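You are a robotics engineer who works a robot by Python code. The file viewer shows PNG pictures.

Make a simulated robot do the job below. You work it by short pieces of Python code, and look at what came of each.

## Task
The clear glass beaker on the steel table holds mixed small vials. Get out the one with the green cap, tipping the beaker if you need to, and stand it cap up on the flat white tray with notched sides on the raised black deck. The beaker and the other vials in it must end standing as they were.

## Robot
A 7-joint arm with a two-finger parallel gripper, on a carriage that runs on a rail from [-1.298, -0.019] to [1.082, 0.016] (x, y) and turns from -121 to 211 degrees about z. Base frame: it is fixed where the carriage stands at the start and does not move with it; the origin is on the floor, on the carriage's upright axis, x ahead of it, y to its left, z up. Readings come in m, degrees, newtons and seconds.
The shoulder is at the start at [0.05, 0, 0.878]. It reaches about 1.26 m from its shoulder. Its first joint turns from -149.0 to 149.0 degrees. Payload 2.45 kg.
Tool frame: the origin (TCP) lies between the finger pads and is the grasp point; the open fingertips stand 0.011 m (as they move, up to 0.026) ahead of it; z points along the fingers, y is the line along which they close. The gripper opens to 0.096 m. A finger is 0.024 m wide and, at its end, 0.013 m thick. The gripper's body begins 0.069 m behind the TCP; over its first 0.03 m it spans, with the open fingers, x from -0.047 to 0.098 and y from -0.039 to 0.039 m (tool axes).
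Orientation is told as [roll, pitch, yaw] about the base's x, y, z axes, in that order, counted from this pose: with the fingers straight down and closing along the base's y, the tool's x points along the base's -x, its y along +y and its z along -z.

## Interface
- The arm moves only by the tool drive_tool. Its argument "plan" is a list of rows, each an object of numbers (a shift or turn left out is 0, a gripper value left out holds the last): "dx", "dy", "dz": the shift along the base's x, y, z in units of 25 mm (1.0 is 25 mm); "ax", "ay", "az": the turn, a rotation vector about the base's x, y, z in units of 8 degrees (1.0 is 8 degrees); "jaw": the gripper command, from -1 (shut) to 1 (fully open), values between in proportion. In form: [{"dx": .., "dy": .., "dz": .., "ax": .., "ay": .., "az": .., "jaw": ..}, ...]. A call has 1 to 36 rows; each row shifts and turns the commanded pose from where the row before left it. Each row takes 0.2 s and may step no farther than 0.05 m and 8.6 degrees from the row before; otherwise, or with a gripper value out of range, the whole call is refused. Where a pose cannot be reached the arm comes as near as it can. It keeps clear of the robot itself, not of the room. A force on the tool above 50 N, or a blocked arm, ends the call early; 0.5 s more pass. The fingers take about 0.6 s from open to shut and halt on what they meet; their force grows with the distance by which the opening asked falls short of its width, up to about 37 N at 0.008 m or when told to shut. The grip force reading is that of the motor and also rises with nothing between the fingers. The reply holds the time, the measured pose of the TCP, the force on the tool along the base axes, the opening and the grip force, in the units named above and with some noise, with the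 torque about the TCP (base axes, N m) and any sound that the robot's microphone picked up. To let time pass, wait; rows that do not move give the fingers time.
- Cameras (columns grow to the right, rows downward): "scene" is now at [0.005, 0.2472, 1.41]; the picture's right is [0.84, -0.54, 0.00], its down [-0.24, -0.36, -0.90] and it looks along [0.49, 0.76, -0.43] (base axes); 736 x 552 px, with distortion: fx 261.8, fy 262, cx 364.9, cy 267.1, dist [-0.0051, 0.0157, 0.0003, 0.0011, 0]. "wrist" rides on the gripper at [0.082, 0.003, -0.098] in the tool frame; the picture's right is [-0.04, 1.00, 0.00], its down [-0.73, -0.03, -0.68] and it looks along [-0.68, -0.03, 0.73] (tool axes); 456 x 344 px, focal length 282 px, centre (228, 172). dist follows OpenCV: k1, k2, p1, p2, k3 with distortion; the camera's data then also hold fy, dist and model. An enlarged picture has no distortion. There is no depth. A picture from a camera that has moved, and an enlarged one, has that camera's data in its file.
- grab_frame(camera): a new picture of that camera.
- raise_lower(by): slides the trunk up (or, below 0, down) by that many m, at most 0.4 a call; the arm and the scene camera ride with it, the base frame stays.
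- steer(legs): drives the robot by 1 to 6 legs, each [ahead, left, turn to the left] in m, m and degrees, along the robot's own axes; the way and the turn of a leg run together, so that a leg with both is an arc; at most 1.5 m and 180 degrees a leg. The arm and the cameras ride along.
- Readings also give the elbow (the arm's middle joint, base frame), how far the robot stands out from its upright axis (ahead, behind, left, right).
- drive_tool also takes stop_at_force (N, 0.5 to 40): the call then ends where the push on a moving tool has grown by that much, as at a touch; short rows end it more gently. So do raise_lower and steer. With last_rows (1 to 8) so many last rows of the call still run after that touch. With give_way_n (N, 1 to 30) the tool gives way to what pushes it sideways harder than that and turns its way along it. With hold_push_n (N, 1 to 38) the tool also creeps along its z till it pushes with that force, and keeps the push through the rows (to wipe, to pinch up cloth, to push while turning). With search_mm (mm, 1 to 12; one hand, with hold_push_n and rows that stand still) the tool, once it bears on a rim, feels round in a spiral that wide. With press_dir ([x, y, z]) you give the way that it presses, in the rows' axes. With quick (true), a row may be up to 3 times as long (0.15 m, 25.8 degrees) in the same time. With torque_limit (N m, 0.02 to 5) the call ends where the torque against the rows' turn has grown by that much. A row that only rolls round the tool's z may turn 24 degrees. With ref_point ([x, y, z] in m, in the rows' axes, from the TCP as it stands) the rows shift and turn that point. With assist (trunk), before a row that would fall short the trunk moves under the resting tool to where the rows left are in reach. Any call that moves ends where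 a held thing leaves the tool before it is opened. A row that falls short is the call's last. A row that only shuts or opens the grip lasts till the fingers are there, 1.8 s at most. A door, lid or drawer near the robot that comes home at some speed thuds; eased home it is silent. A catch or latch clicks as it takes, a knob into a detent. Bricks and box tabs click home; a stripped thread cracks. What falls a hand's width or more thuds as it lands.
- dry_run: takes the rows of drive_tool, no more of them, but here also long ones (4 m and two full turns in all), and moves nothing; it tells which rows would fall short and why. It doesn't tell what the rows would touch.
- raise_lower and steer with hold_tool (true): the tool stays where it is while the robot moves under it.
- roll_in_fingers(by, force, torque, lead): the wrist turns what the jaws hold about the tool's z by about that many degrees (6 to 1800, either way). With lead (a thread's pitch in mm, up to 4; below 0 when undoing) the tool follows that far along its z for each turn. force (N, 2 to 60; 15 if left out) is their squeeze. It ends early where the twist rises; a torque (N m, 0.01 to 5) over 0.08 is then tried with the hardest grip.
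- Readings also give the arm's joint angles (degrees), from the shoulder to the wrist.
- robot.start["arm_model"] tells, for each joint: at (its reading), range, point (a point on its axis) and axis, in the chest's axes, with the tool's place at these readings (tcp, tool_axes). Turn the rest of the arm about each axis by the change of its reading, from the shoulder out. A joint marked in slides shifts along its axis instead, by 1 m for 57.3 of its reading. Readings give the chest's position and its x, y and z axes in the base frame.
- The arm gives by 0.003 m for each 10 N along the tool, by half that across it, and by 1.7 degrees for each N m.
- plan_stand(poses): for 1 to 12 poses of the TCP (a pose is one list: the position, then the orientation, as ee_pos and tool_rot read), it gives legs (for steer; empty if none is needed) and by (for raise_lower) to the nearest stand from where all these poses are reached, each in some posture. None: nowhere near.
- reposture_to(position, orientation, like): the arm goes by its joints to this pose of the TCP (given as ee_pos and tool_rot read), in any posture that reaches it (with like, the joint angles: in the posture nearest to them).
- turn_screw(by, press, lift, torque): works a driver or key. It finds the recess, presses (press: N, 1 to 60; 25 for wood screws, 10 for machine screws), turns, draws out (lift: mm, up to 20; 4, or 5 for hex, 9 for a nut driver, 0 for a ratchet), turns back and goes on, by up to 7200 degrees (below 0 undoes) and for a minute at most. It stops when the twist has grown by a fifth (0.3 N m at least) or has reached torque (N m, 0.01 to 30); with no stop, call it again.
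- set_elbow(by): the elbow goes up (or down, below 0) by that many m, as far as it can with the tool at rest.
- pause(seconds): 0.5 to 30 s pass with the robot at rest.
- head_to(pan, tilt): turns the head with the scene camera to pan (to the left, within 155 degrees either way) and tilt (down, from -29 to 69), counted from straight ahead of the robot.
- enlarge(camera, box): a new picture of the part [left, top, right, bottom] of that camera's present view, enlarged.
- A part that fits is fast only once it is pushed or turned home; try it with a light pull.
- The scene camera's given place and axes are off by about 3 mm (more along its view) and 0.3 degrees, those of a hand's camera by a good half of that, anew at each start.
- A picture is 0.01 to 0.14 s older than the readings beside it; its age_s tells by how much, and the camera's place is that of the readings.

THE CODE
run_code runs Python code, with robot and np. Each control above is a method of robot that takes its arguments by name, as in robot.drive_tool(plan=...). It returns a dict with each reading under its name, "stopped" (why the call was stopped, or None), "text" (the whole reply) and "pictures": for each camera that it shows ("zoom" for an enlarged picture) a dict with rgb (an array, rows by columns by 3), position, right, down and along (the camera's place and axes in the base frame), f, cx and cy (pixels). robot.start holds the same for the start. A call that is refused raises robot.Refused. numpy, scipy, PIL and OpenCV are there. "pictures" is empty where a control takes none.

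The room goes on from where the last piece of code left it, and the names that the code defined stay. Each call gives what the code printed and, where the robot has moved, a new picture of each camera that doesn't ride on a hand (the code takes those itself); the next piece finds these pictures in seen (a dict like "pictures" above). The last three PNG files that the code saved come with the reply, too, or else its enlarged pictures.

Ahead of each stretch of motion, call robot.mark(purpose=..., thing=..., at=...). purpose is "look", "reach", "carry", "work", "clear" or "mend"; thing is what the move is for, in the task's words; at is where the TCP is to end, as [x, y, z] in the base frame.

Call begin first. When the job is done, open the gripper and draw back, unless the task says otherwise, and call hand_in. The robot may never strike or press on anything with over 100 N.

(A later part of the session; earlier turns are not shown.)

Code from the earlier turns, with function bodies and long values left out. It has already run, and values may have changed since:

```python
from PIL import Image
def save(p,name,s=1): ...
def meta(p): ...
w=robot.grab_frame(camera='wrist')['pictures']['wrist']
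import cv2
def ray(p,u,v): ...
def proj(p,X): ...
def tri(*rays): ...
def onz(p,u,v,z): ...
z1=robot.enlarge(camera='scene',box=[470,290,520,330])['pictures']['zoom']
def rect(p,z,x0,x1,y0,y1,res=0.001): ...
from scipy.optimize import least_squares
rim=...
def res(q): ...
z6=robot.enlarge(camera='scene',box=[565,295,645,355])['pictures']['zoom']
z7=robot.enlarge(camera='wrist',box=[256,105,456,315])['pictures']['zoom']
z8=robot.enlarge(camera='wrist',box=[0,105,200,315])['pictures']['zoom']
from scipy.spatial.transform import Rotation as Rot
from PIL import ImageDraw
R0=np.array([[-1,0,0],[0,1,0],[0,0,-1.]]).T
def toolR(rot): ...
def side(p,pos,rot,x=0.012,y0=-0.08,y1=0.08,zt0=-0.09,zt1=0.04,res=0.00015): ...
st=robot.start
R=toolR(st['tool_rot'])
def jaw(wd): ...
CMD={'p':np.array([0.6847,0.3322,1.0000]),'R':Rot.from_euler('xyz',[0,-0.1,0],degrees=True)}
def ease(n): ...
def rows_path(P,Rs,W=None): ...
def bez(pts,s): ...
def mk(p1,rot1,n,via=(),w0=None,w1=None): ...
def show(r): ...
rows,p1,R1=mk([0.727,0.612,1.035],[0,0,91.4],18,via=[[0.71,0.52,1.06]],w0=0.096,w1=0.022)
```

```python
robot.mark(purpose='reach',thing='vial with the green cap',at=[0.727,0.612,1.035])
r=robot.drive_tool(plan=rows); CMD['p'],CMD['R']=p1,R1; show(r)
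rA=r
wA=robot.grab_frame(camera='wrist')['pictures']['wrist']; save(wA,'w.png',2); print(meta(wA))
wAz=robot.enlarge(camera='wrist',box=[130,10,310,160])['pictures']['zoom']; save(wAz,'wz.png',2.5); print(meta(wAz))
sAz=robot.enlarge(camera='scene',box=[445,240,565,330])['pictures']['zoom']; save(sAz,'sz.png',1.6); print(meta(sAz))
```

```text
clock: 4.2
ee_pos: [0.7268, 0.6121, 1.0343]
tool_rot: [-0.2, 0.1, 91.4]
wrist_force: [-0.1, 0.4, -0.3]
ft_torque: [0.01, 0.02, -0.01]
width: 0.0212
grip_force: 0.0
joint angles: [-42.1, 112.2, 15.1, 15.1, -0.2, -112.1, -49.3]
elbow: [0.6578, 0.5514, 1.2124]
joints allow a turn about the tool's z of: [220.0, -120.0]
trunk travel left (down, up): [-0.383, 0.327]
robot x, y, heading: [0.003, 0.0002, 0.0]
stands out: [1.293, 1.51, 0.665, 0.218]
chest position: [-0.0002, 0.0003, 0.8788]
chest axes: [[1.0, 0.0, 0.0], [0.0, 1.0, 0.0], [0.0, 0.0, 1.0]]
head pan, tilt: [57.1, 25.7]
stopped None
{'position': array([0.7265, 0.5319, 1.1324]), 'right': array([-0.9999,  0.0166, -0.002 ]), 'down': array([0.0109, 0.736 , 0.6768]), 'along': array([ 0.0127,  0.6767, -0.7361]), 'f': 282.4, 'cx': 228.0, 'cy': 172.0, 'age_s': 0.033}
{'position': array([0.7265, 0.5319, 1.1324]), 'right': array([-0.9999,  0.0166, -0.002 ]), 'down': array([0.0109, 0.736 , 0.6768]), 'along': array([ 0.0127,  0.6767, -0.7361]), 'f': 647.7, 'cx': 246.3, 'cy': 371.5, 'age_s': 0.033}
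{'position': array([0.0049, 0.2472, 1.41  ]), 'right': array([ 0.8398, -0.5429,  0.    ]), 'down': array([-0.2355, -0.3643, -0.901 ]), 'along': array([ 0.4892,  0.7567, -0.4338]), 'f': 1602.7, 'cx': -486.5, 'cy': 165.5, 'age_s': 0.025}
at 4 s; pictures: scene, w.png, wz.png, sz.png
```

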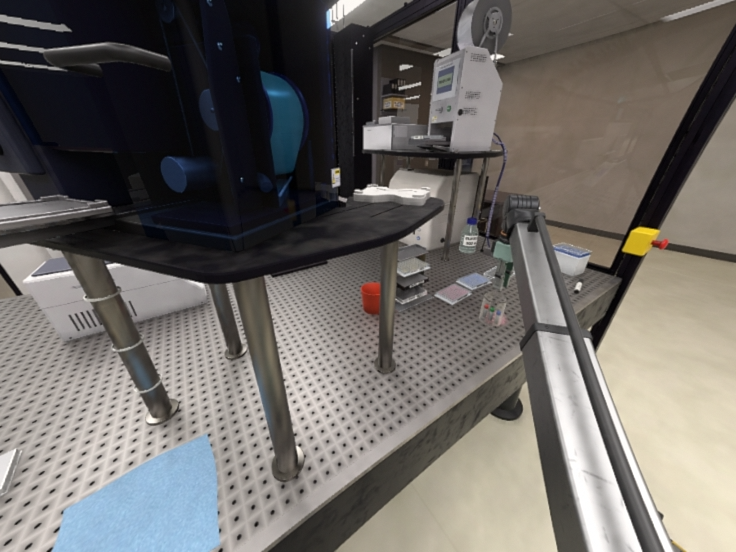

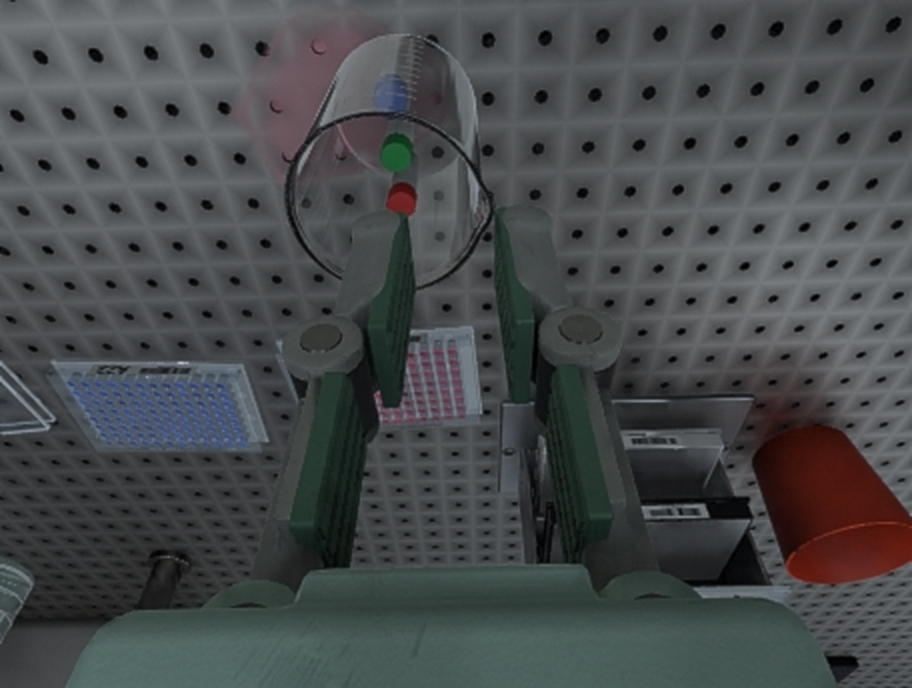

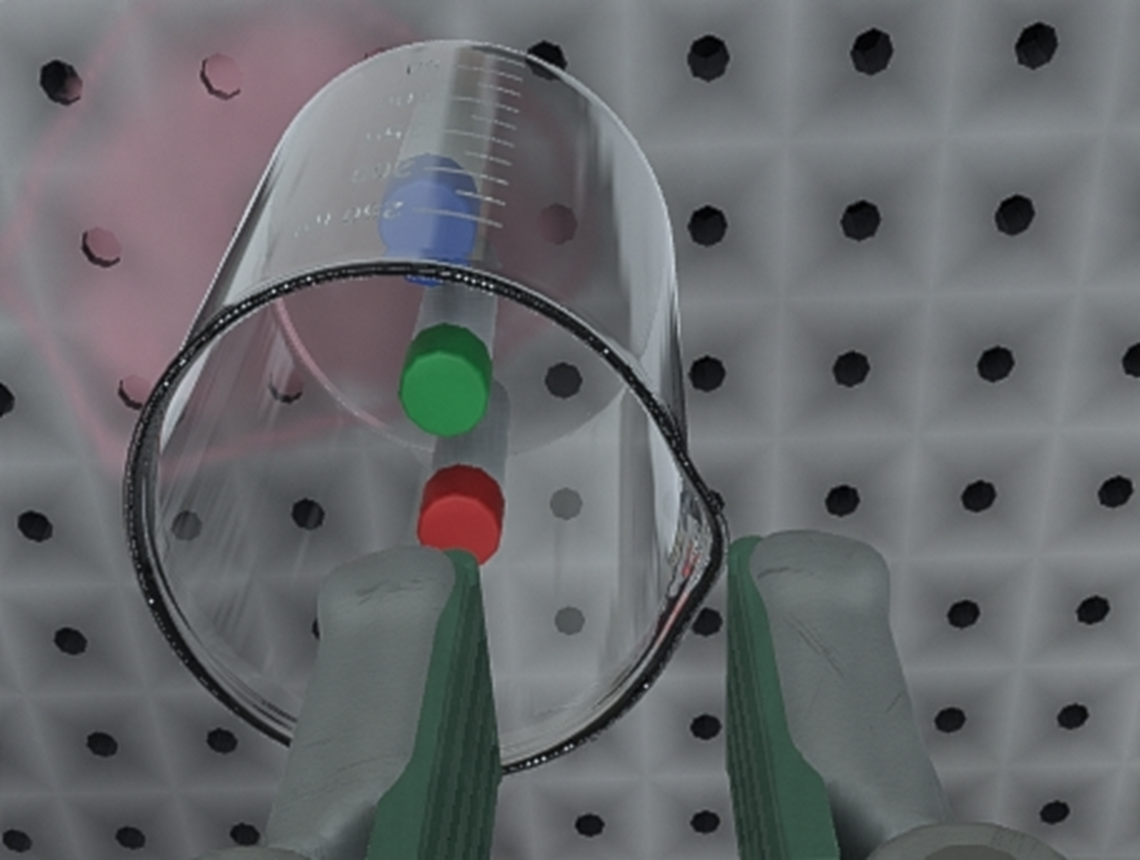

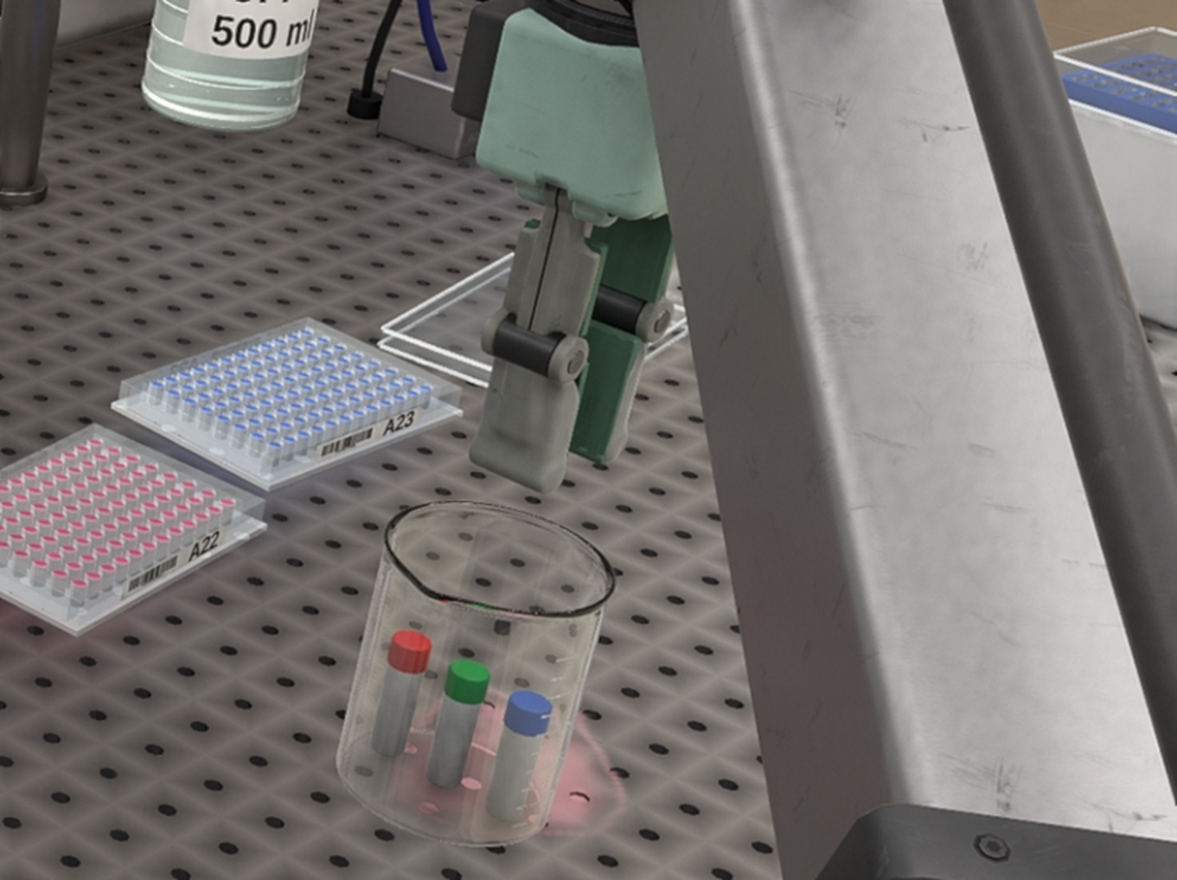

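```python
caps={'red':((406,345),(460,530)),'green':((536,412),(444,396)),'blue':((674,483),(427,233))}
for n,(a,b) in caps.items():
    print(n,tri(ray(z1,a[0]/1.6,a[1]/1.6),ray(wAz,b[0]/2.5,b[1]/2.5)))
def holes(p,thr,amin,amax):
    g=cv2.cvtColor(p['rgb'],cv2.COLOR_RGB2GRAY).astype(float)
    bg=cv2.medianBlur(g.astype(np.uint8),41).astype(float)
    m=(g<thr*bg).astype(np.uint8)
    n,l,stt,c=cv2.connectedComponentsWithStats(m)
    return np.array([c[i] for i in range(1,n) if amin<stt[i,4]<amax and stt[i,4]>0.55*stt[i,2]*stt[i,3] and stt[i,0]>0 and stt[i,1]>0 and stt[i,0]+stt[i,2]<g.shape[1] and stt[i,1]+stt[i,3]<g.shape[0]])
def gridfit(p,H,z):
    P=np.array([onz(p,u,v,z)[:2] for u,v in H])
    best=None
    for pitch in np.arange(0.023,0.027,0.00005):
        for a in np.radians(np.arange(-1,3,0.1)):
            Q=P@np.array([[np.cos(a),-np.sin(a)],[np.sin(a),np.cos(a)]])
            e=np.exp(2j*np.pi*Q/pitch).mean(0); sc=abs(e).sum()
            if best is None or sc>best[0]: best=(sc,pitch,np.degrees(a),np.angle(e)/2/np.pi*pitch)
    return best
Hw=holes(wA,0.55,8,90); Hw=Hw[Hw[:,1]<170]; print(len(Hw),gridfit(wA,Hw,0.86))
Hs=holes(sAz,0.6,30,250); Hs=Hs[(Hs[:,1]>250)&(Hs[:,0]<470)]; print(len(Hs),gridfit(sAz,Hs,0.86))
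wF=robot.enlarge(camera='wrist',box=[90,90,370,310])['pictures']['zoom']
side(wF,rA['ee_pos'],rA['tool_rot'],y0=-0.05,y1=0.05,zt0=-0.08,zt1=0.035,res=0.00012).save('s1.png')
sF=robot.enlarge(camera='scene',box=[485,255,530,295])['pictures']['zoom']; save(sF,'sz.png',1.6)
```

```text
red (array([0.7531, 0.65  , 0.9096]), [np.float64(0.00334017100516266), np.float64(0.003340171005162492)])
green (array([0.7539, 0.6289, 0.9091]), [np.float64(0.003513344572650575), np.float64(0.003513344572650408)])
blue (array([0.7543, 0.6067, 0.9087]), [np.float64(0.003239586469300775), np.float64(0.003239586469300456)])
116 (np.float64(1.9933968177058379), np.float64(0.024900000000000054), np.float64(1.0999999999999999), array([ 0.0043, -0.0102]))
72 (np.float64(1.9914656692076993), np.float64(0.02480000000000005), np.float64(0.7999999999999996), array([ 0.0033, -0.0103]))
at 4 s; pictures: s1.png, sz.png
```

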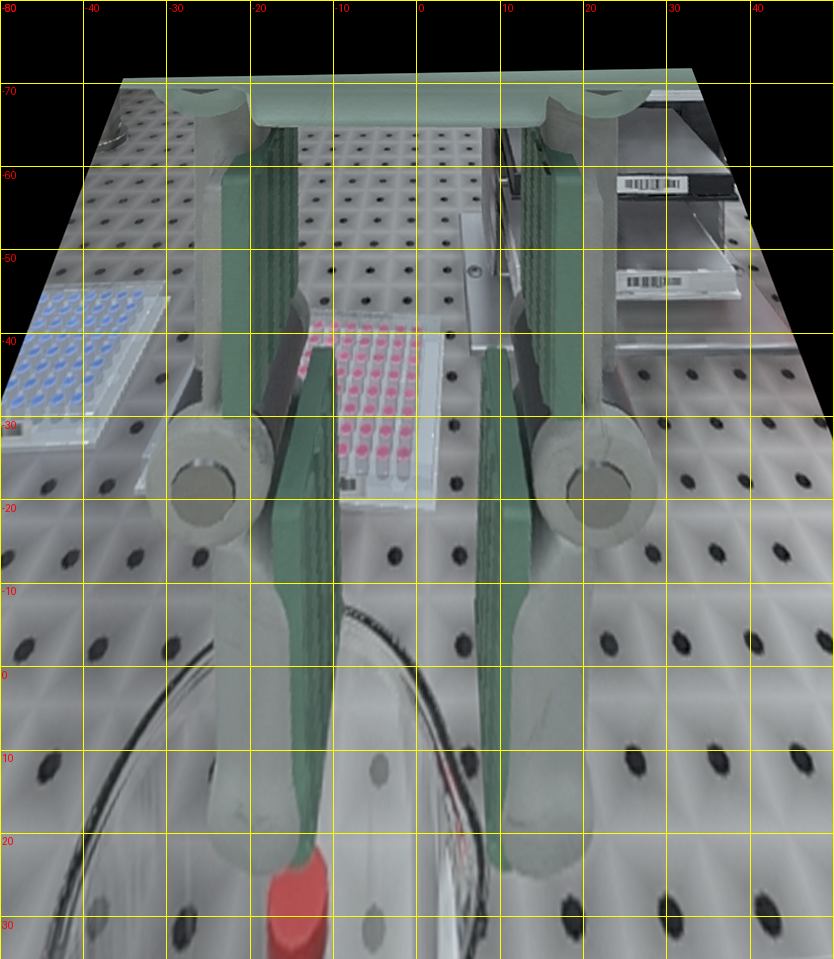

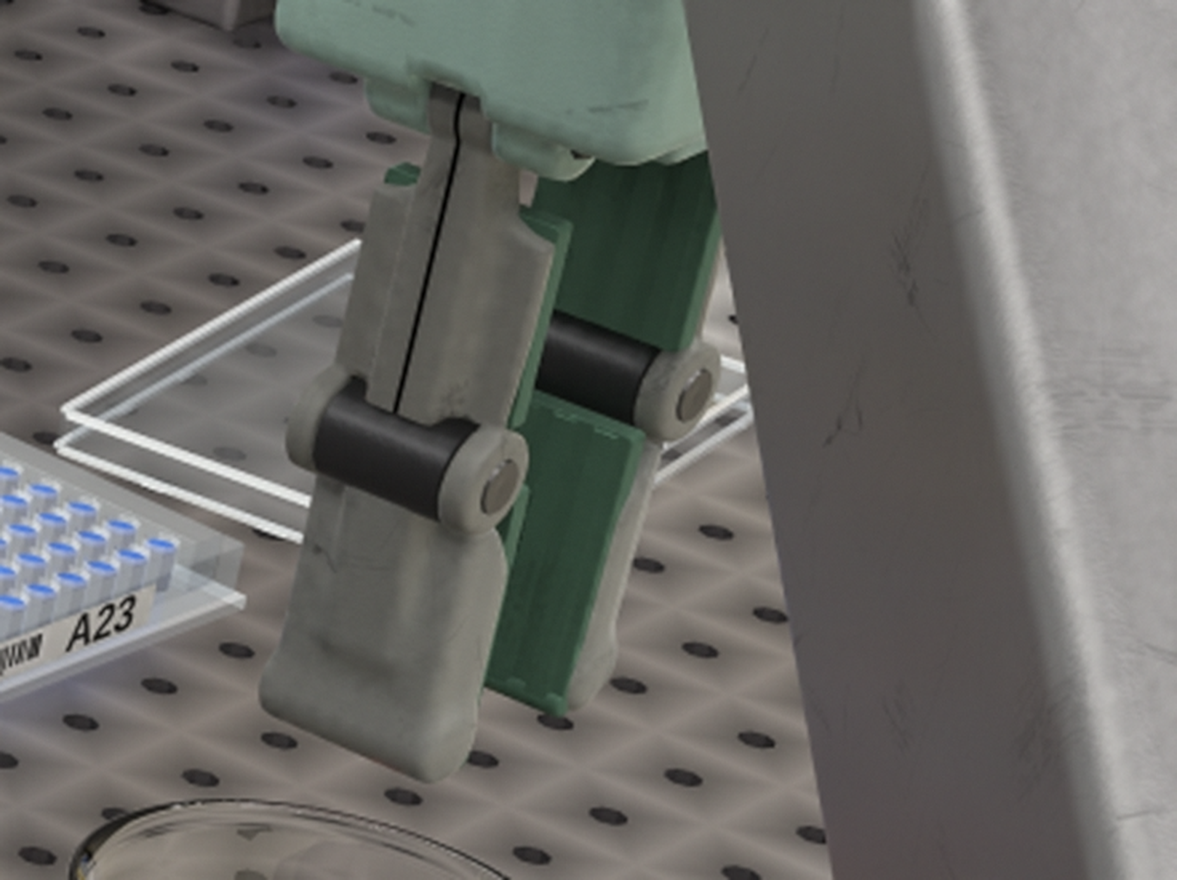

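```python
def camR(p): 
    M=np.c_[p['right'],p['down'],p['along']]; U,_,Vt=np.linalg.svd(M); return U@Vt
for p,rr in[(w,st),(wA,rA)]:
    R=toolR(rr['tool_rot']); print((p['position']-np.array(rr['ee_pos']))@R); print(R.T@camR(p))
wL=robot.enlarge(camera='wrist',box=[130,95,320,215])['pictures']['zoom']
a=(255*(wL['rgb']/255.)**0.7).astype(np.uint8); Image.fromarray(a).resize((456*3,344*3),Image.LANCZOS).save('wl.png'); print(meta(wL))
wB=robot.enlarge(camera='wrist',box=[135,45,255,150])['pictures']['zoom']; save(wB,'wb.png',3); print(meta(wB))
```

```text
[ 0.081   0.0053 -0.0989]
[[-0.0403 -0.7335 -0.6785]
 [ 0.9992 -0.0304 -0.0265]
 [-0.0012 -0.679   0.7341]]
[ 0.0803  0.0019 -0.098 ]
[[-0.041  -0.7344 -0.6775]
 [ 0.9992 -0.0312 -0.0267]
 [-0.0016 -0.678   0.735 ]]
{'position': array([0.7265, 0.5319, 1.1324]), 'right': array([-0.9999,  0.0166, -0.002 ]), 'down': array([0.0109, 0.736 , 0.6768]), 'along': array([ 0.0127,  0.6767, -0.7361]), 'f': 677.8, 'cx': 235.2, 'cy': 212.8, 'age_s': 0.033}
{'position': array([0.7265, 0.5319, 1.1324]), 'right': array([-0.9999,  0.0166, -0.002 ]), 'down': array([0.0109, 0.736 , 0.6768]), 'along': array([ 0.0127,  0.6767, -0.7361]), 'f': 925.3, 'cx': 336.1, 'cy': 416.1, 'age_s': 0.033}
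at 4 s; pictures: wl.png, wb.png
```

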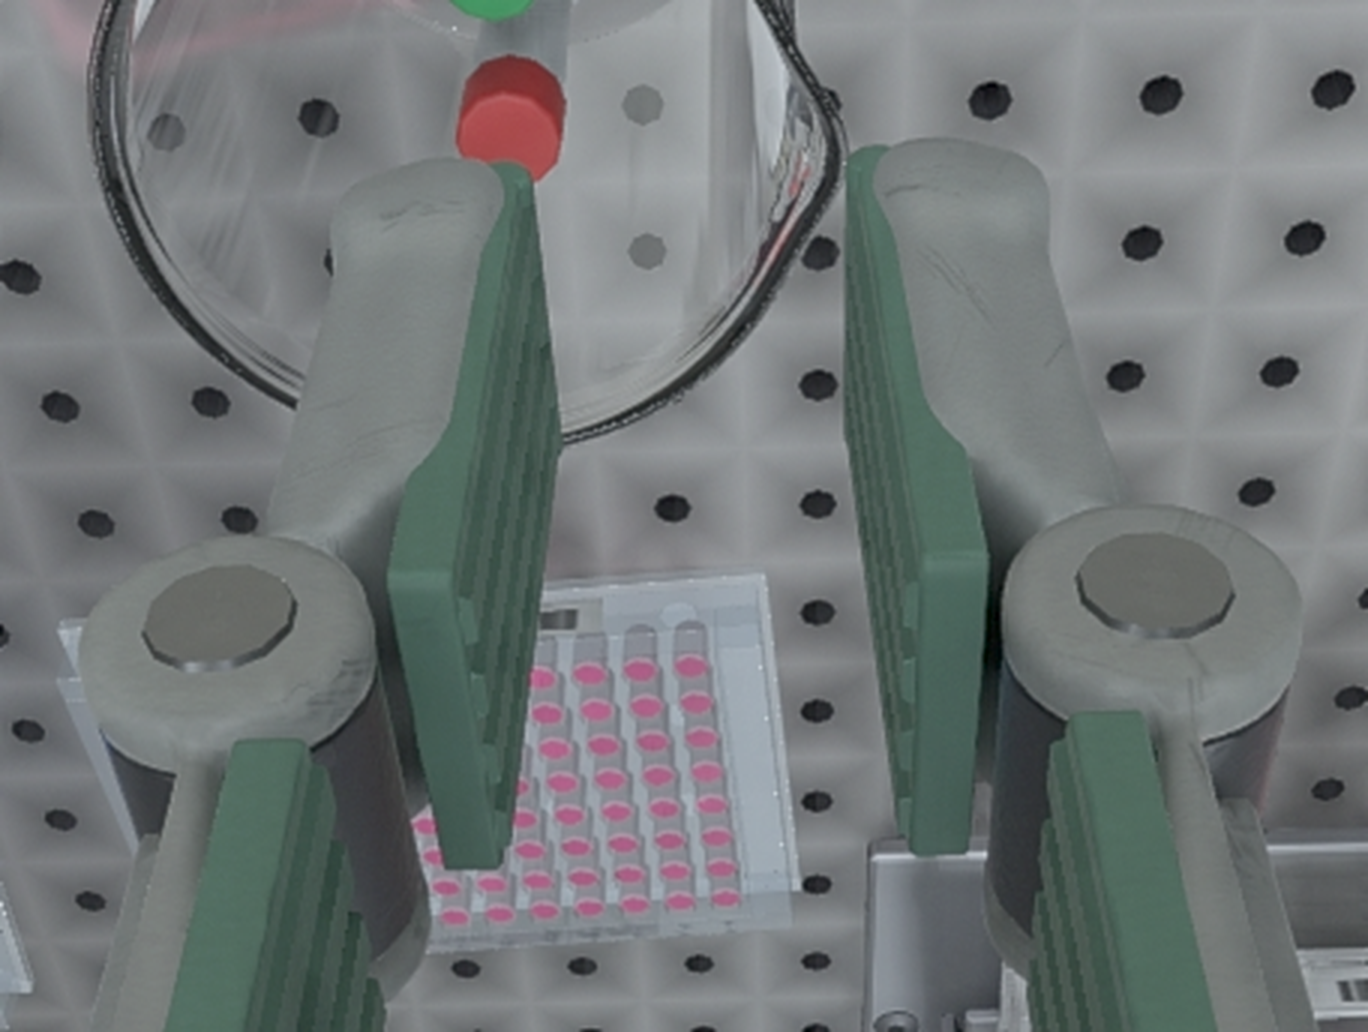

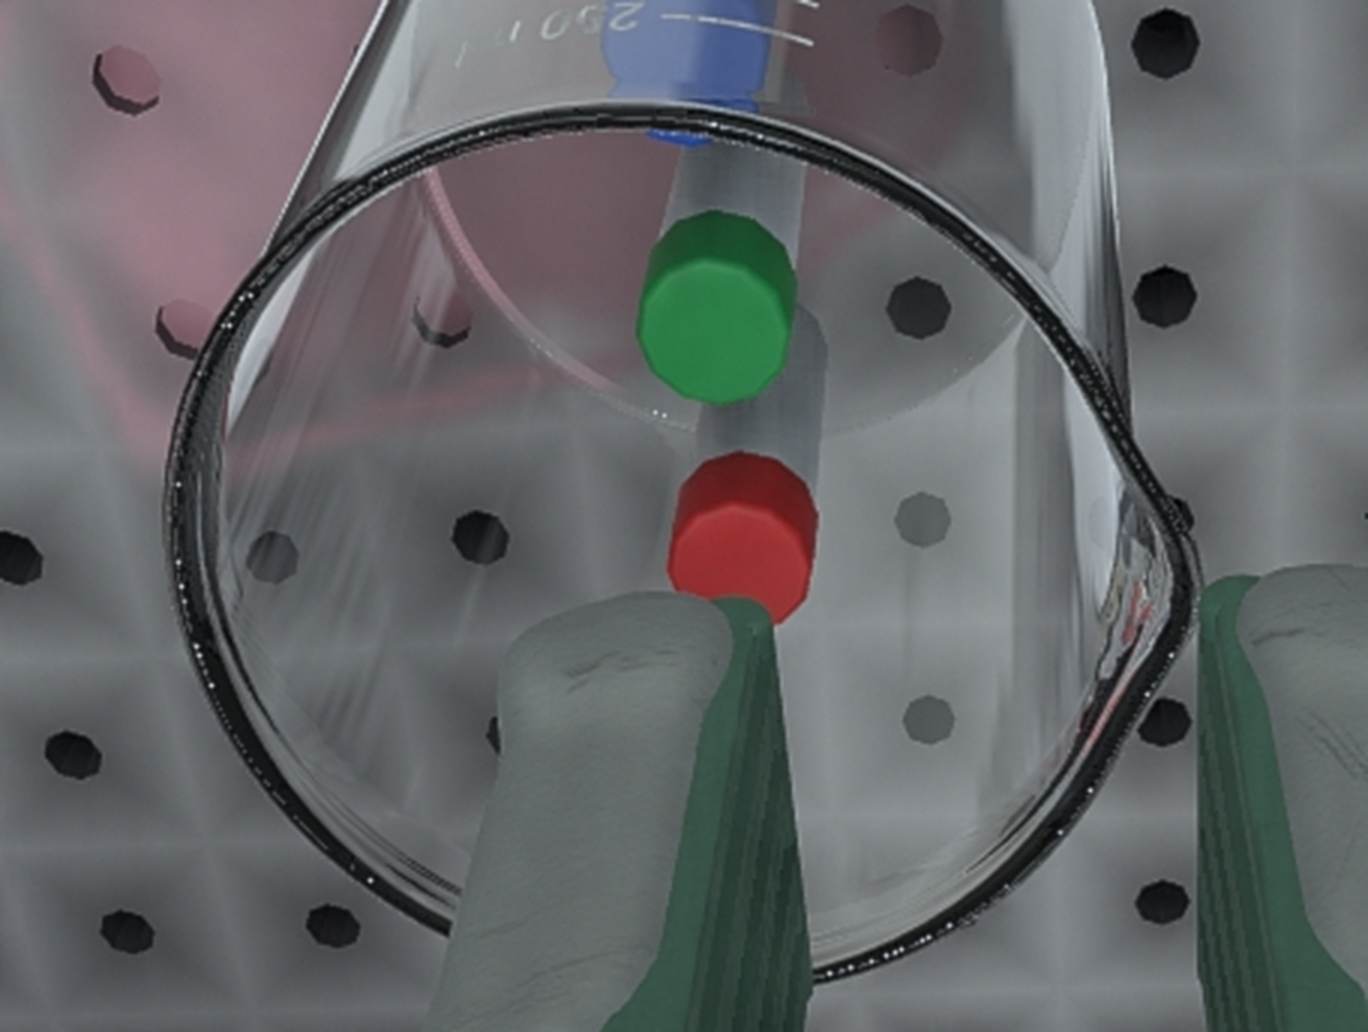

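```python
ZT=0.86
GA=np.radians(1.1); GR=np.array([[np.cos(GA),-np.sin(GA)],[np.sin(GA),np.cos(GA)]])
G0=onz(wB,1166/3-0.33,296/3-0.33,ZT)[:2]
print('G0',G0)
def adj(p,q):
    p2=dict(p); M=Rot.from_rotvec(q[3:]).as_matrix()@camR(p)
    p2['position']=np.array(p['position'])+q[:3]; p2['right'],p2['down'],p2['along']=M.T; return p2
def pnp(obs,q0=np.zeros(6),sp=0.004,sr=0.006):
    q=np.array(q0,float)
    for it in range(4):
        data=[]
        for p,H in obs:
            pp=adj(p,q); P=np.array([onz(pp,u,v,ZT)[:2] for u,v in H]); I=(P-G0)@GR/0.025; k=np.round(I)
            ok=np.linalg.norm(I-k,axis=1)<(0.45 if it==0 else 0.04)
            data.append((p,H[ok],np.c_[k[ok]*0.025@GR.T+G0,np.full(ok.sum(),ZT)]))
        def f(q): return np.r_[np.concatenate([((proj(adj(p,q),X)-H)/0.3).ravel() for p,H,X in data]),q[:3]/sp,q[3:]/sr]
        s=least_squares(f,q,loss='soft_l1',x_scale=0.001); q=s.x
    print('n',[len(d[1]) for d in data],'rms px',0.3*np.sqrt(np.mean(s.fun**2)),'dp',q[:3],'dr',np.degrees(q[3:]))
    return q
qw=pnp([(wA,Hw)])
Ps=np.array([onz(sAz,u,v,ZT)[:2] for u,v in Hs]); I=(Ps-G0)@GR/0.025; print('scene offs',np.angle(np.exp(2j*np.pi*I).mean(0))/2/np.pi*25)
s2=robot.enlarge(camera='scene',box=[290,360,450,480])['pictures']['zoom']; Hs2=holes(s2,0.5,25,400)
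s3=robot.enlarge(camera='scene',box=[20,340,180,460])['pictures']['zoom']; Hs3=holes(s3,0.5,25,400)
qs=pnp([(sAz,Hs)])
qs=pnp([(sAz,Hs),(s2,Hs2),(s3,Hs3)],qs)
def px(a,s): return (np.array(a,float)+0.5)/s-0.5
Z1=adj(z1,qs); WB=adj(wB,qw); WZ=adj(wAz,qw); WL=adj(wL,qw); SF=adj(sF,qs)
CAP={}
for n,(a,b) in caps.items():
    X,e=tri(ray(Z1,*px(a,1.6)),ray(WZ,*px(b,2.5))); CAP[n]=X; print(n,X,e[0])
rimw=px([(178,500),(195,400),(240,300),(330,205),(450,145),(600,118),(760,130),(900,192),(1020,290),(185,620),(225,730),(300,828),(400,902),(840,971),(950,930)],3)
rims=px(rim*1.6,1.6)
def res(q):
    cx,cy,R,Z=q
    return [np.linalg.norm(onz(Z1,u,v,Z)[:2]-[cx,cy])-R for u,v in rims]+[2*(np.linalg.norm(onz(WB,u,v,Z)[:2]-[cx,cy])-R) for u,v in rimw]
f=least_squares(res,[0.75,0.62,0.035,0.955]);print('rim',f.x,np.round(f.fun*1000,1)); RIM=f.x
for nm,a,b in[('knuckle -x',(500,484),(1155,582)),('knuckle +x',(695,396),(219,614))]:
    X,e=tri(ray(SF,*px(a,1.6)),ray(WL,*px(b,3))); print(nm,X,e[0],(X-rA['ee_pos'])@toolR(rA['tool_rot']))
print('cap dia',np.linalg.norm(onz(WB,*px((637,322),3),CAP['green'][2])-onz(WB,*px((793,335),3),CAP['green'][2])))
```

```text
G0 [0.7131 0.6514]
n [114] rms px 0.1001300379488744 dp [ 0.0004 -0.0003  0.0007] dr [0.0679 0.1651 0.0925]
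scene offs [-0.2841 -7.7112]
n [69] rms px 0.18183435547937216 dp [-0.0025 -0.0029  0.0017] dr [ 0.244  -0.0064  0.3691]
n [69, 128, 82] rms px 0.168901953008682 dp [-0.0021 -0.0027  0.0017] dr [0.2357 0.0001 0.3777]
red [0.7526 0.6539 0.9091] 0.00040198390853801903
green [0.7533 0.6324 0.909 ] 0.0005534178568128748
blue [0.7535 0.6097 0.9091] 0.00028113146171007236
rim [0.7532 0.6326 0.0348 0.9543] [-1.2 -0.7 -0.4  0.1  0.2 -0.3 -0.6 -0.2 -0.1 -0.   0.5  0.8  1.   1.
 -0.3 -0.9 -0.9 -0.7 -0.1  0.1 -0.2 -0.3  0.5 -0.  -0.3 -0.   0.9  0.9
 -0.1 -0.   0.8]
knuckle -x [0.7055 0.5987 1.0563] 5.1955698541160875e-05 [ 0.0129  0.0216 -0.0221]
knuckle +x [0.7527 0.6    1.0561] 0.00026888045902567445 [ 0.0128 -0.0256 -0.0217]
cap dia 0.013080113923731037
at 4 s; pictures: 023_zoom.png, 024_zoom.png
```

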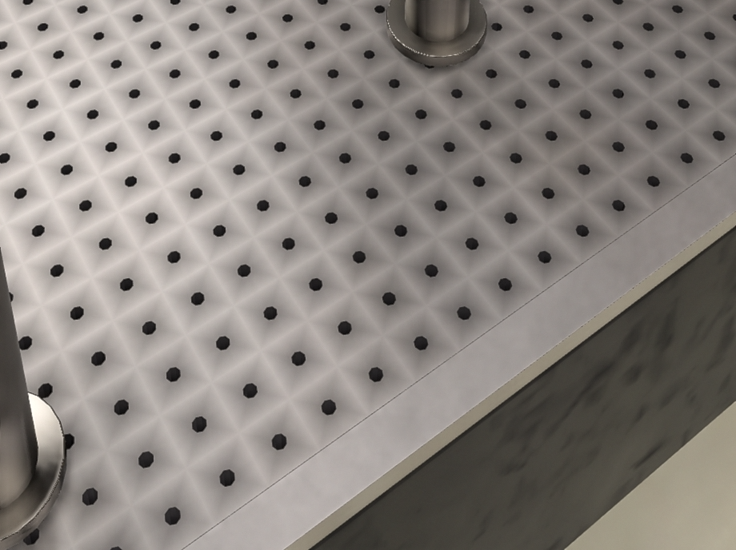

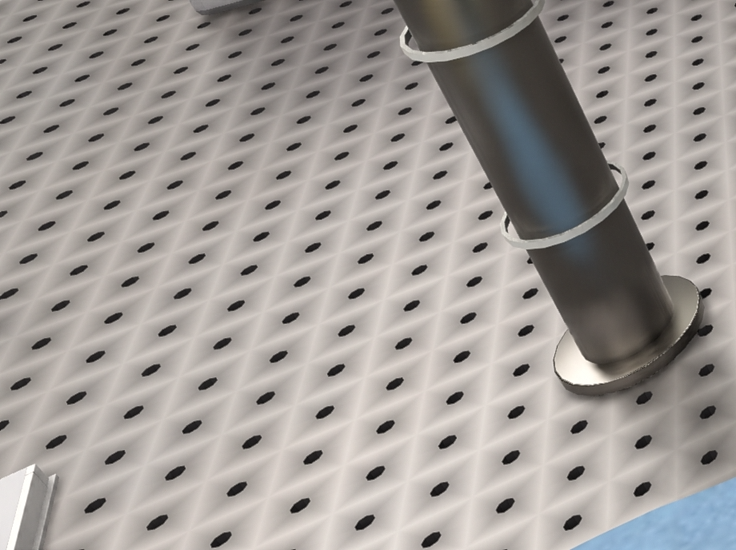

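```python
# wall radius from the silhouettes
def axdist(p,uv,c):
    o,d=ray(p,*uv); n=np.cross(d,[0,0,1.]); n/=np.linalg.norm(n); return (np.r_[c,0]-o)@n
print('wall',[axdist(WB,px(a,3),RIM[:2]) for a in[(320,125),(375,8),(1108,80),(1122,250)]],[axdist(Z1,px(a,1.6),RIM[:2]) for a in[(292,350),(257,510),(812,350),(765,560)]])
robot.mark(purpose='reach',thing='vial with the green cap',at=[0.7515,0.6326,0.946])
rows,p1,R1=mk([0.7515,0.6326,0.946],[0,0,91.3],12,via=[[0.7515,0.6326,1.025]]*2,w1=0.017)
r=robot.drive_tool(plan=rows); CMD['p'],CMD['R']=p1,R1; show(r); rB=r
wB0=robot.grab_frame(camera='wrist')['pictures']['wrist']; save(wB0,'w.png',2); print(meta(wB0))
def gam(p,name,s,g=0.7):
    a=(255*(p['rgb']/255.)**g).astype(np.uint8); Image.fromarray(a).resize((int(a.shape[1]*s),int(a.shape[0]*s)),Image.LANCZOS).save(name)
wBz=robot.enlarge(camera='wrist',box=[120,50,330,210])['pictures']['zoom']; gam(wBz,'wz.png',3)
sBz=robot.enlarge(camera='scene',box=[468,282,522,328])['pictures']['zoom']; save(sBz,'sz.png',1.6)
```

```text
wall [np.float64(-0.03465012782798126), np.float64(-0.034718845278616024), np.float64(0.03461139853095218), np.float64(0.034738696374220744)] [np.float64(0.0338319521061391), np.float64(0.033682096993252655), np.float64(-0.03395874423817399), np.float64(-0.0352332427124073)]
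clock: 7.0
ee_pos: [0.7532, 0.6343, 0.9462]
tool_rot: [-0.1, 0.1, 91.4]
wrist_force: [-0.1, -0.8, 0.0]
ft_torque: [-0.03, 0.01, -0.02]
width: 0.0175
grip_force: 0.1
joint angles: [-42.1, 106.8, 15.1, 15.1, -0.2, -106.7, -49.3]
elbow: [0.6795, 0.5676, 1.1358]
joints allow a turn about the tool's z of: [220.0, -120.0]
trunk travel left (down, up): [-0.383, 0.327]
robot x, y, heading: [0.003, 0.0002, 0.0]
stands out: [1.293, 1.51, 0.686, 0.219]
chest position: [-0.0002, 0.0003, 0.8788]
chest axes: [[1.0, 0.0, 0.0], [0.0, 1.0, 0.0], [0.0, 0.0, 1.0]]
head pan, tilt: [57.1, 25.7]
stopped None
{'position': array([0.7499, 0.5531, 1.0461]), 'right': array([-0.9999,  0.0148, -0.0024]), 'down': array([0.0093, 0.7344, 0.6786]), 'along': array([ 0.0118,  0.6785, -0.7345]), 'f': 282.4, 'cx': 228.0, 'cy': 172.0, 'age_s': 0.037}
at 7 s; pictures: scene, w.png, wz.png, sz.png
```

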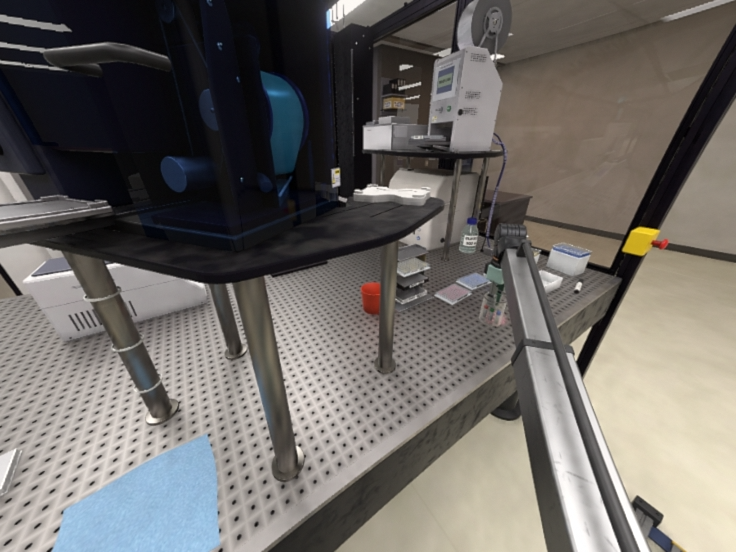

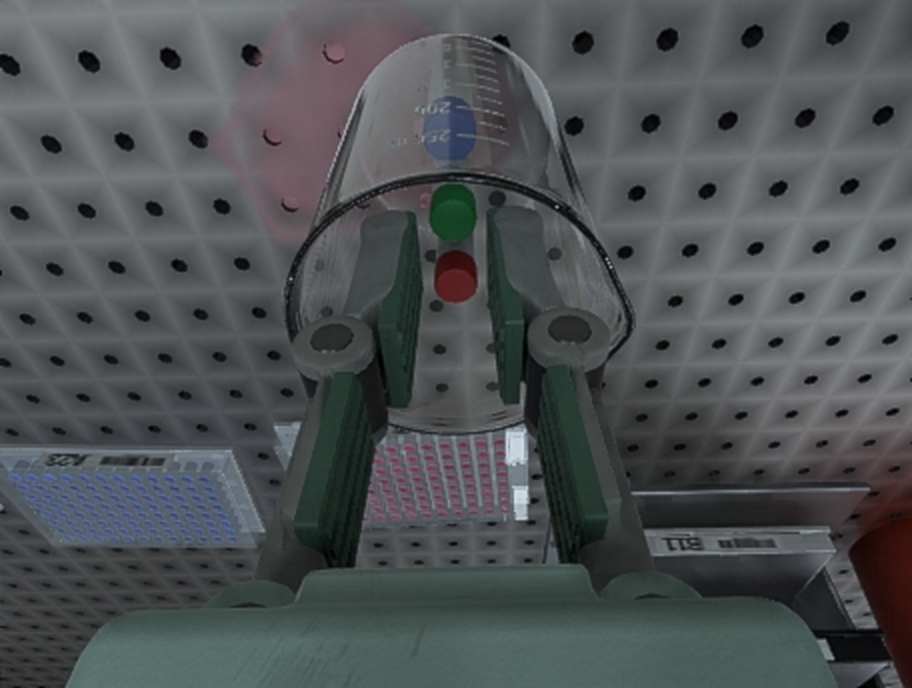

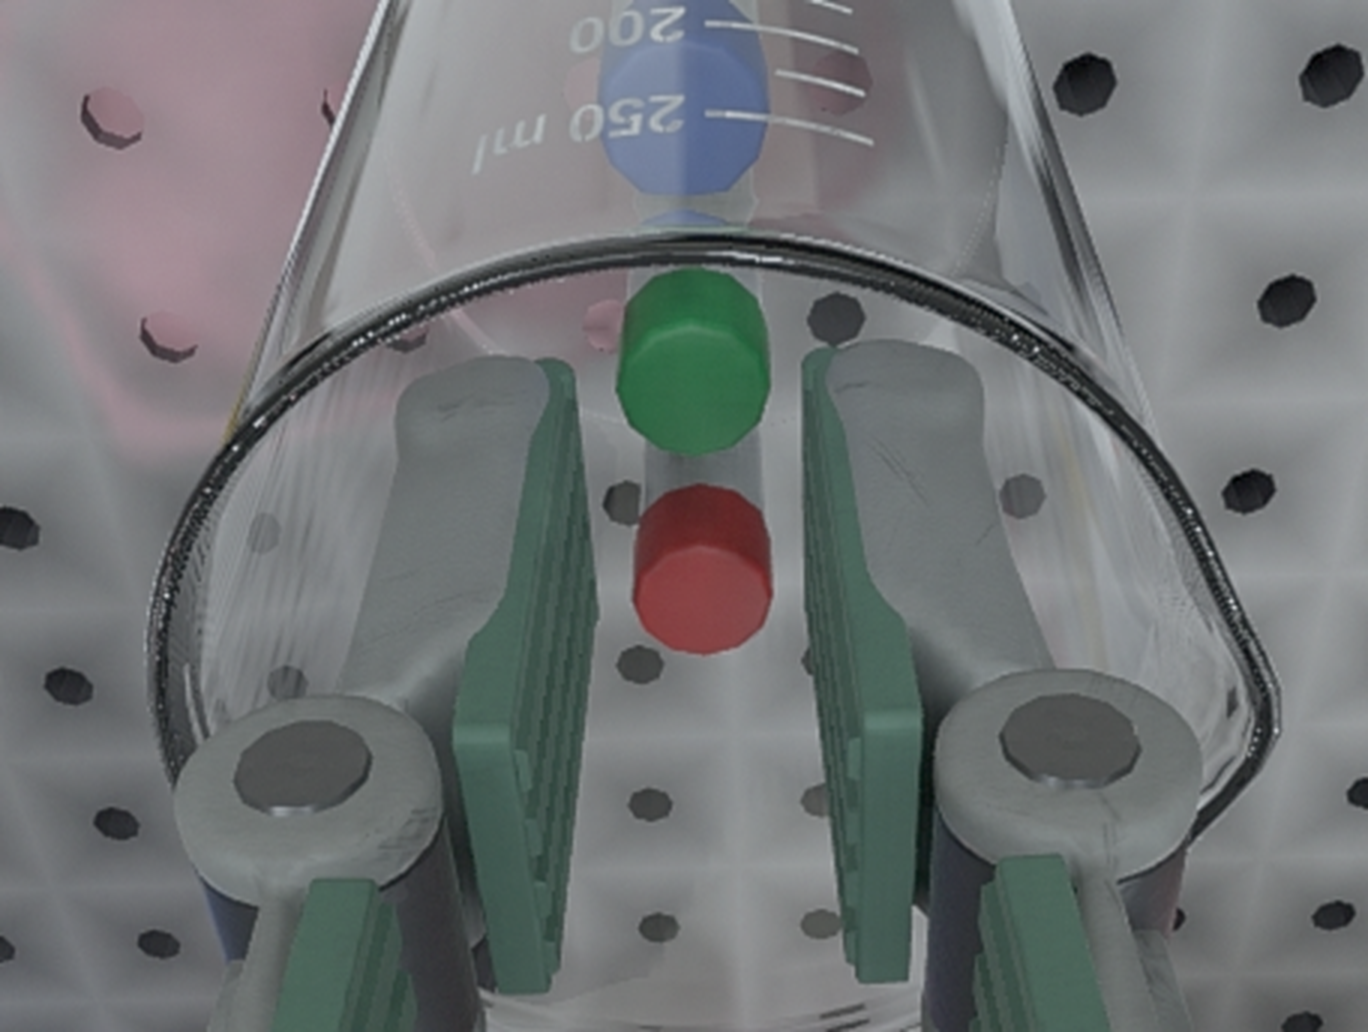

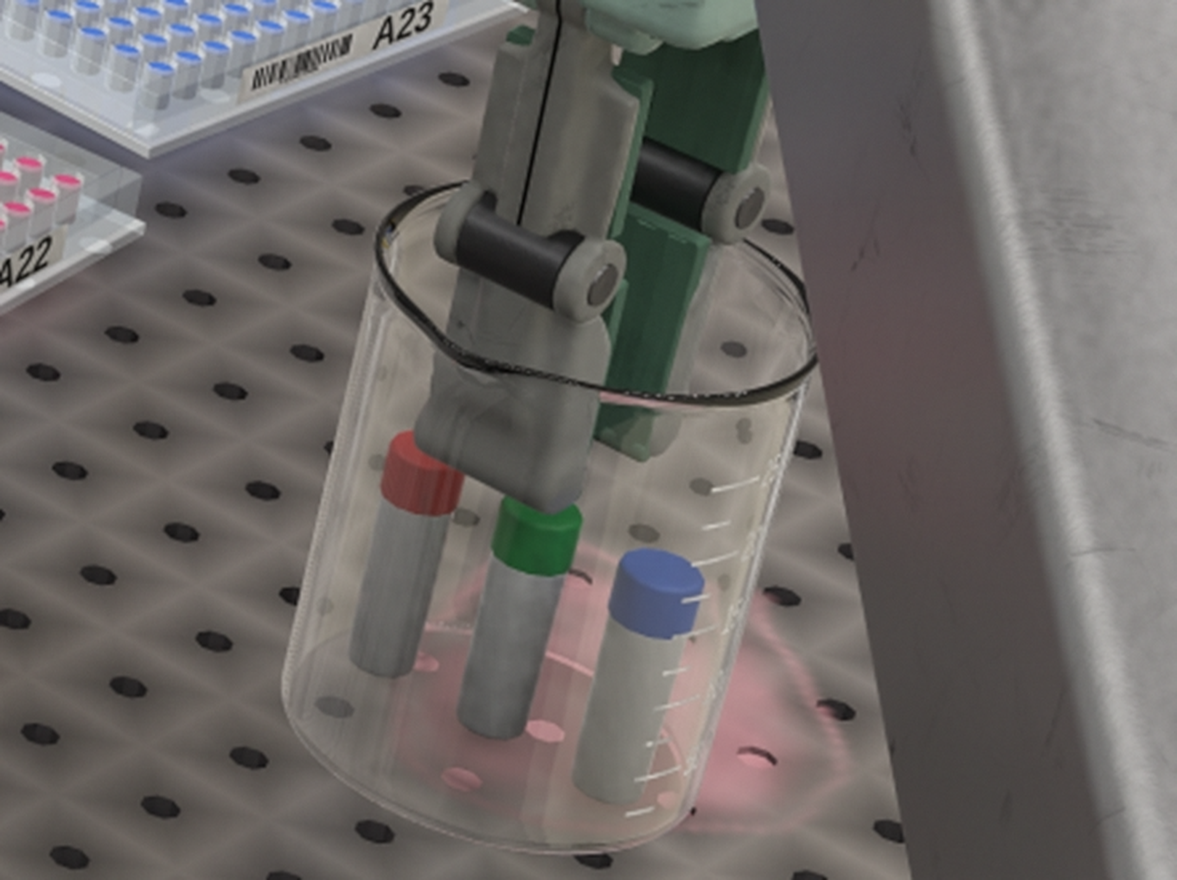

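```python
Hw2=holes(wB0,0.55,8,160); Hw2=Hw2[Hw2[:,1]<215]
qw2=pnp([(wB0,Hw2)],qw)
W2=adj(wBz,qw2); S2=adj(sBz,qs)
K=[]
for nm,a,b in[('knuckle -x',(602,285),(1070,737)),('knuckle +x',(749,207),(302,763))]:
    X,e=tri(ray(S2,*px(a,1.6)),ray(W2,*px(b,3))); print(nm,X,e[0]); K.append(X)
print('mid',np.mean(K,0),np.linalg.norm(K[0]-K[1]))
print('green',onz(W2,*px((692,392),3),0.909),'red',onz(W2,*px((703,599),3),0.909),'blue',onz(W2,*px((685,122),3),0.909))
rw=px([(158,630),(180,545),(240,440),(340,350),(500,278),(700,247),(900,282),(1060,365),(1150,455)],3)
f=least_squares(lambda q:[np.linalg.norm(onz(W2,u,v,0.9543)[:2]-q[:2])-q[2] for u,v in rw],[0.75,0.63,0.035]);print('rim',f.x)
# pad corners on the pad planes
def onplane(p,uv,P0,n):
    o,d=ray(p,*uv); return o+d*((P0-o)@n)/(d@n)
n=(K[1]-K[0]); n/=np.linalg.norm(n); m=np.mean(K,0)
ny=np.array([-n[1],n[0],0])
for a in[(572,368),(803,360)]: print('tip near',onplane(W2,px(a,3),m+ny*0.0015,ny))
print('pad tip +x from scene',onplane(S2,px((642,461),1.6),m+n*0.0085,n))
```

```text
n [73] rms px 0.1260211296744536 dp [ 0.0015 -0.0002 -0.0008] dr [-0.0751  0.2323  0.002 ]
knuckle -x [0.7318 0.6202 0.9684] 7.874686892983251e-05
knuckle +x [0.7751 0.6213 0.9686] 4.071104632634113e-06
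mid [0.7534 0.6207 0.9685] 0.043265508036589885
green [0.7534 0.6328 0.909 ] red [0.7528 0.6546 0.909 ] blue [0.7535 0.6096 0.909 ]
rim [0.7533 0.6322 0.0346]
tip near [0.7622 0.6225 0.9229]
tip near [0.7448 0.622  0.9231]
pad tip +x from scene [0.7621 0.6217 0.9217]
at 7 s; pictures: none, as the robot has not moved
```

```python
robot.mark(purpose='reach',thing='vial with the green cap',at=[0.7516,0.6322,0.924])
rows,p1,R1=mk([0.7516,0.6322,0.924],[0,0,91.3],7)
r=robot.drive_tool(plan=rows,stop_at_force=3); show(r)
if r['stopped'] is None:
    CMD['p'],CMD['R']=p1,R1
    wC=robot.enlarge(camera='wrist',box=[120,50,330,210])['pictures']['zoom']; gam(wC,'wz0.png',2)
    r=robot.drive_tool(plan=[{'jaw':jaw(0.009)}]); show(r)
rC=r
wD=robot.enlarge(camera='wrist',box=[120,50,330,210])['pictures']['zoom']; gam(wD,'wz.png',3)
sD=robot.enlarge(camera='scene',box=[468,282,522,328])['pictures']['zoom']; save(sD,'sz.png',1.6)
```

```text
clock: 8.8
ee_pos: [0.7512, 0.6334, 0.9246]
tool_rot: [-0.2, 0.1, 91.4]
wrist_force: [-0.1, -0.7, -0.3]
ft_torque: [0.02, 0.02, -0.01]
width: 0.0175
grip_force: 0.0
joint angles: [-42.1, 105.6, 14.9, 14.9, -0.2, -105.5, -49.3]
elbow: [0.6798, 0.5682, 1.1149]
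joints allow a turn about the tool's z of: [220.0, -120.0]
trunk travel left (down, up): [-0.383, 0.327]
robot x, y, heading: [0.003, 0.0002, 0.0]
stands out: [1.293, 1.51, 0.686, 0.219]
chest position: [-0.0002, 0.0003, 0.8788]
chest axes: [[1.0, 0.0, 0.0], [0.0, 1.0, 0.0], [0.0, 0.0, 1.0]]
head pan, tilt: [57.1, 25.7]
stopped None
clock: 9.4
ee_pos: [0.7512, 0.6335, 0.9246]
tool_rot: [-0.2, 0.1, 91.4]
wrist_force: [-0.6, 0.0, -0.7]
mean force: [0.14, -0.13, 0.19]
ft_torque: [0.0, -0.05, 0.01]
width: 0.0131
grip_force: 14.3
joint angles: [-42.1, 105.5, 14.9, 14.9, -0.2, -105.5, -49.3]
elbow: [0.6798, 0.5682, 1.1149]
joints allow a turn about the tool's z of: [220.0, -120.0]
trunk travel left (down, up): [-0.383, 0.327]
robot x, y, heading: [0.003, 0.0002, 0.0]
stands out: [1.293, 1.51, 0.686, 0.219]
chest position: [-0.0002, 0.0003, 0.8788]
chest axes: [[1.0, 0.0, 0.0], [0.0, 1.0, 0.0], [0.0, 0.0, 1.0]]
head pan, tilt: [57.1, 25.7]
stopped None
at 9 s; pictures: scene, wz0.png, wz.png, sz.png
```

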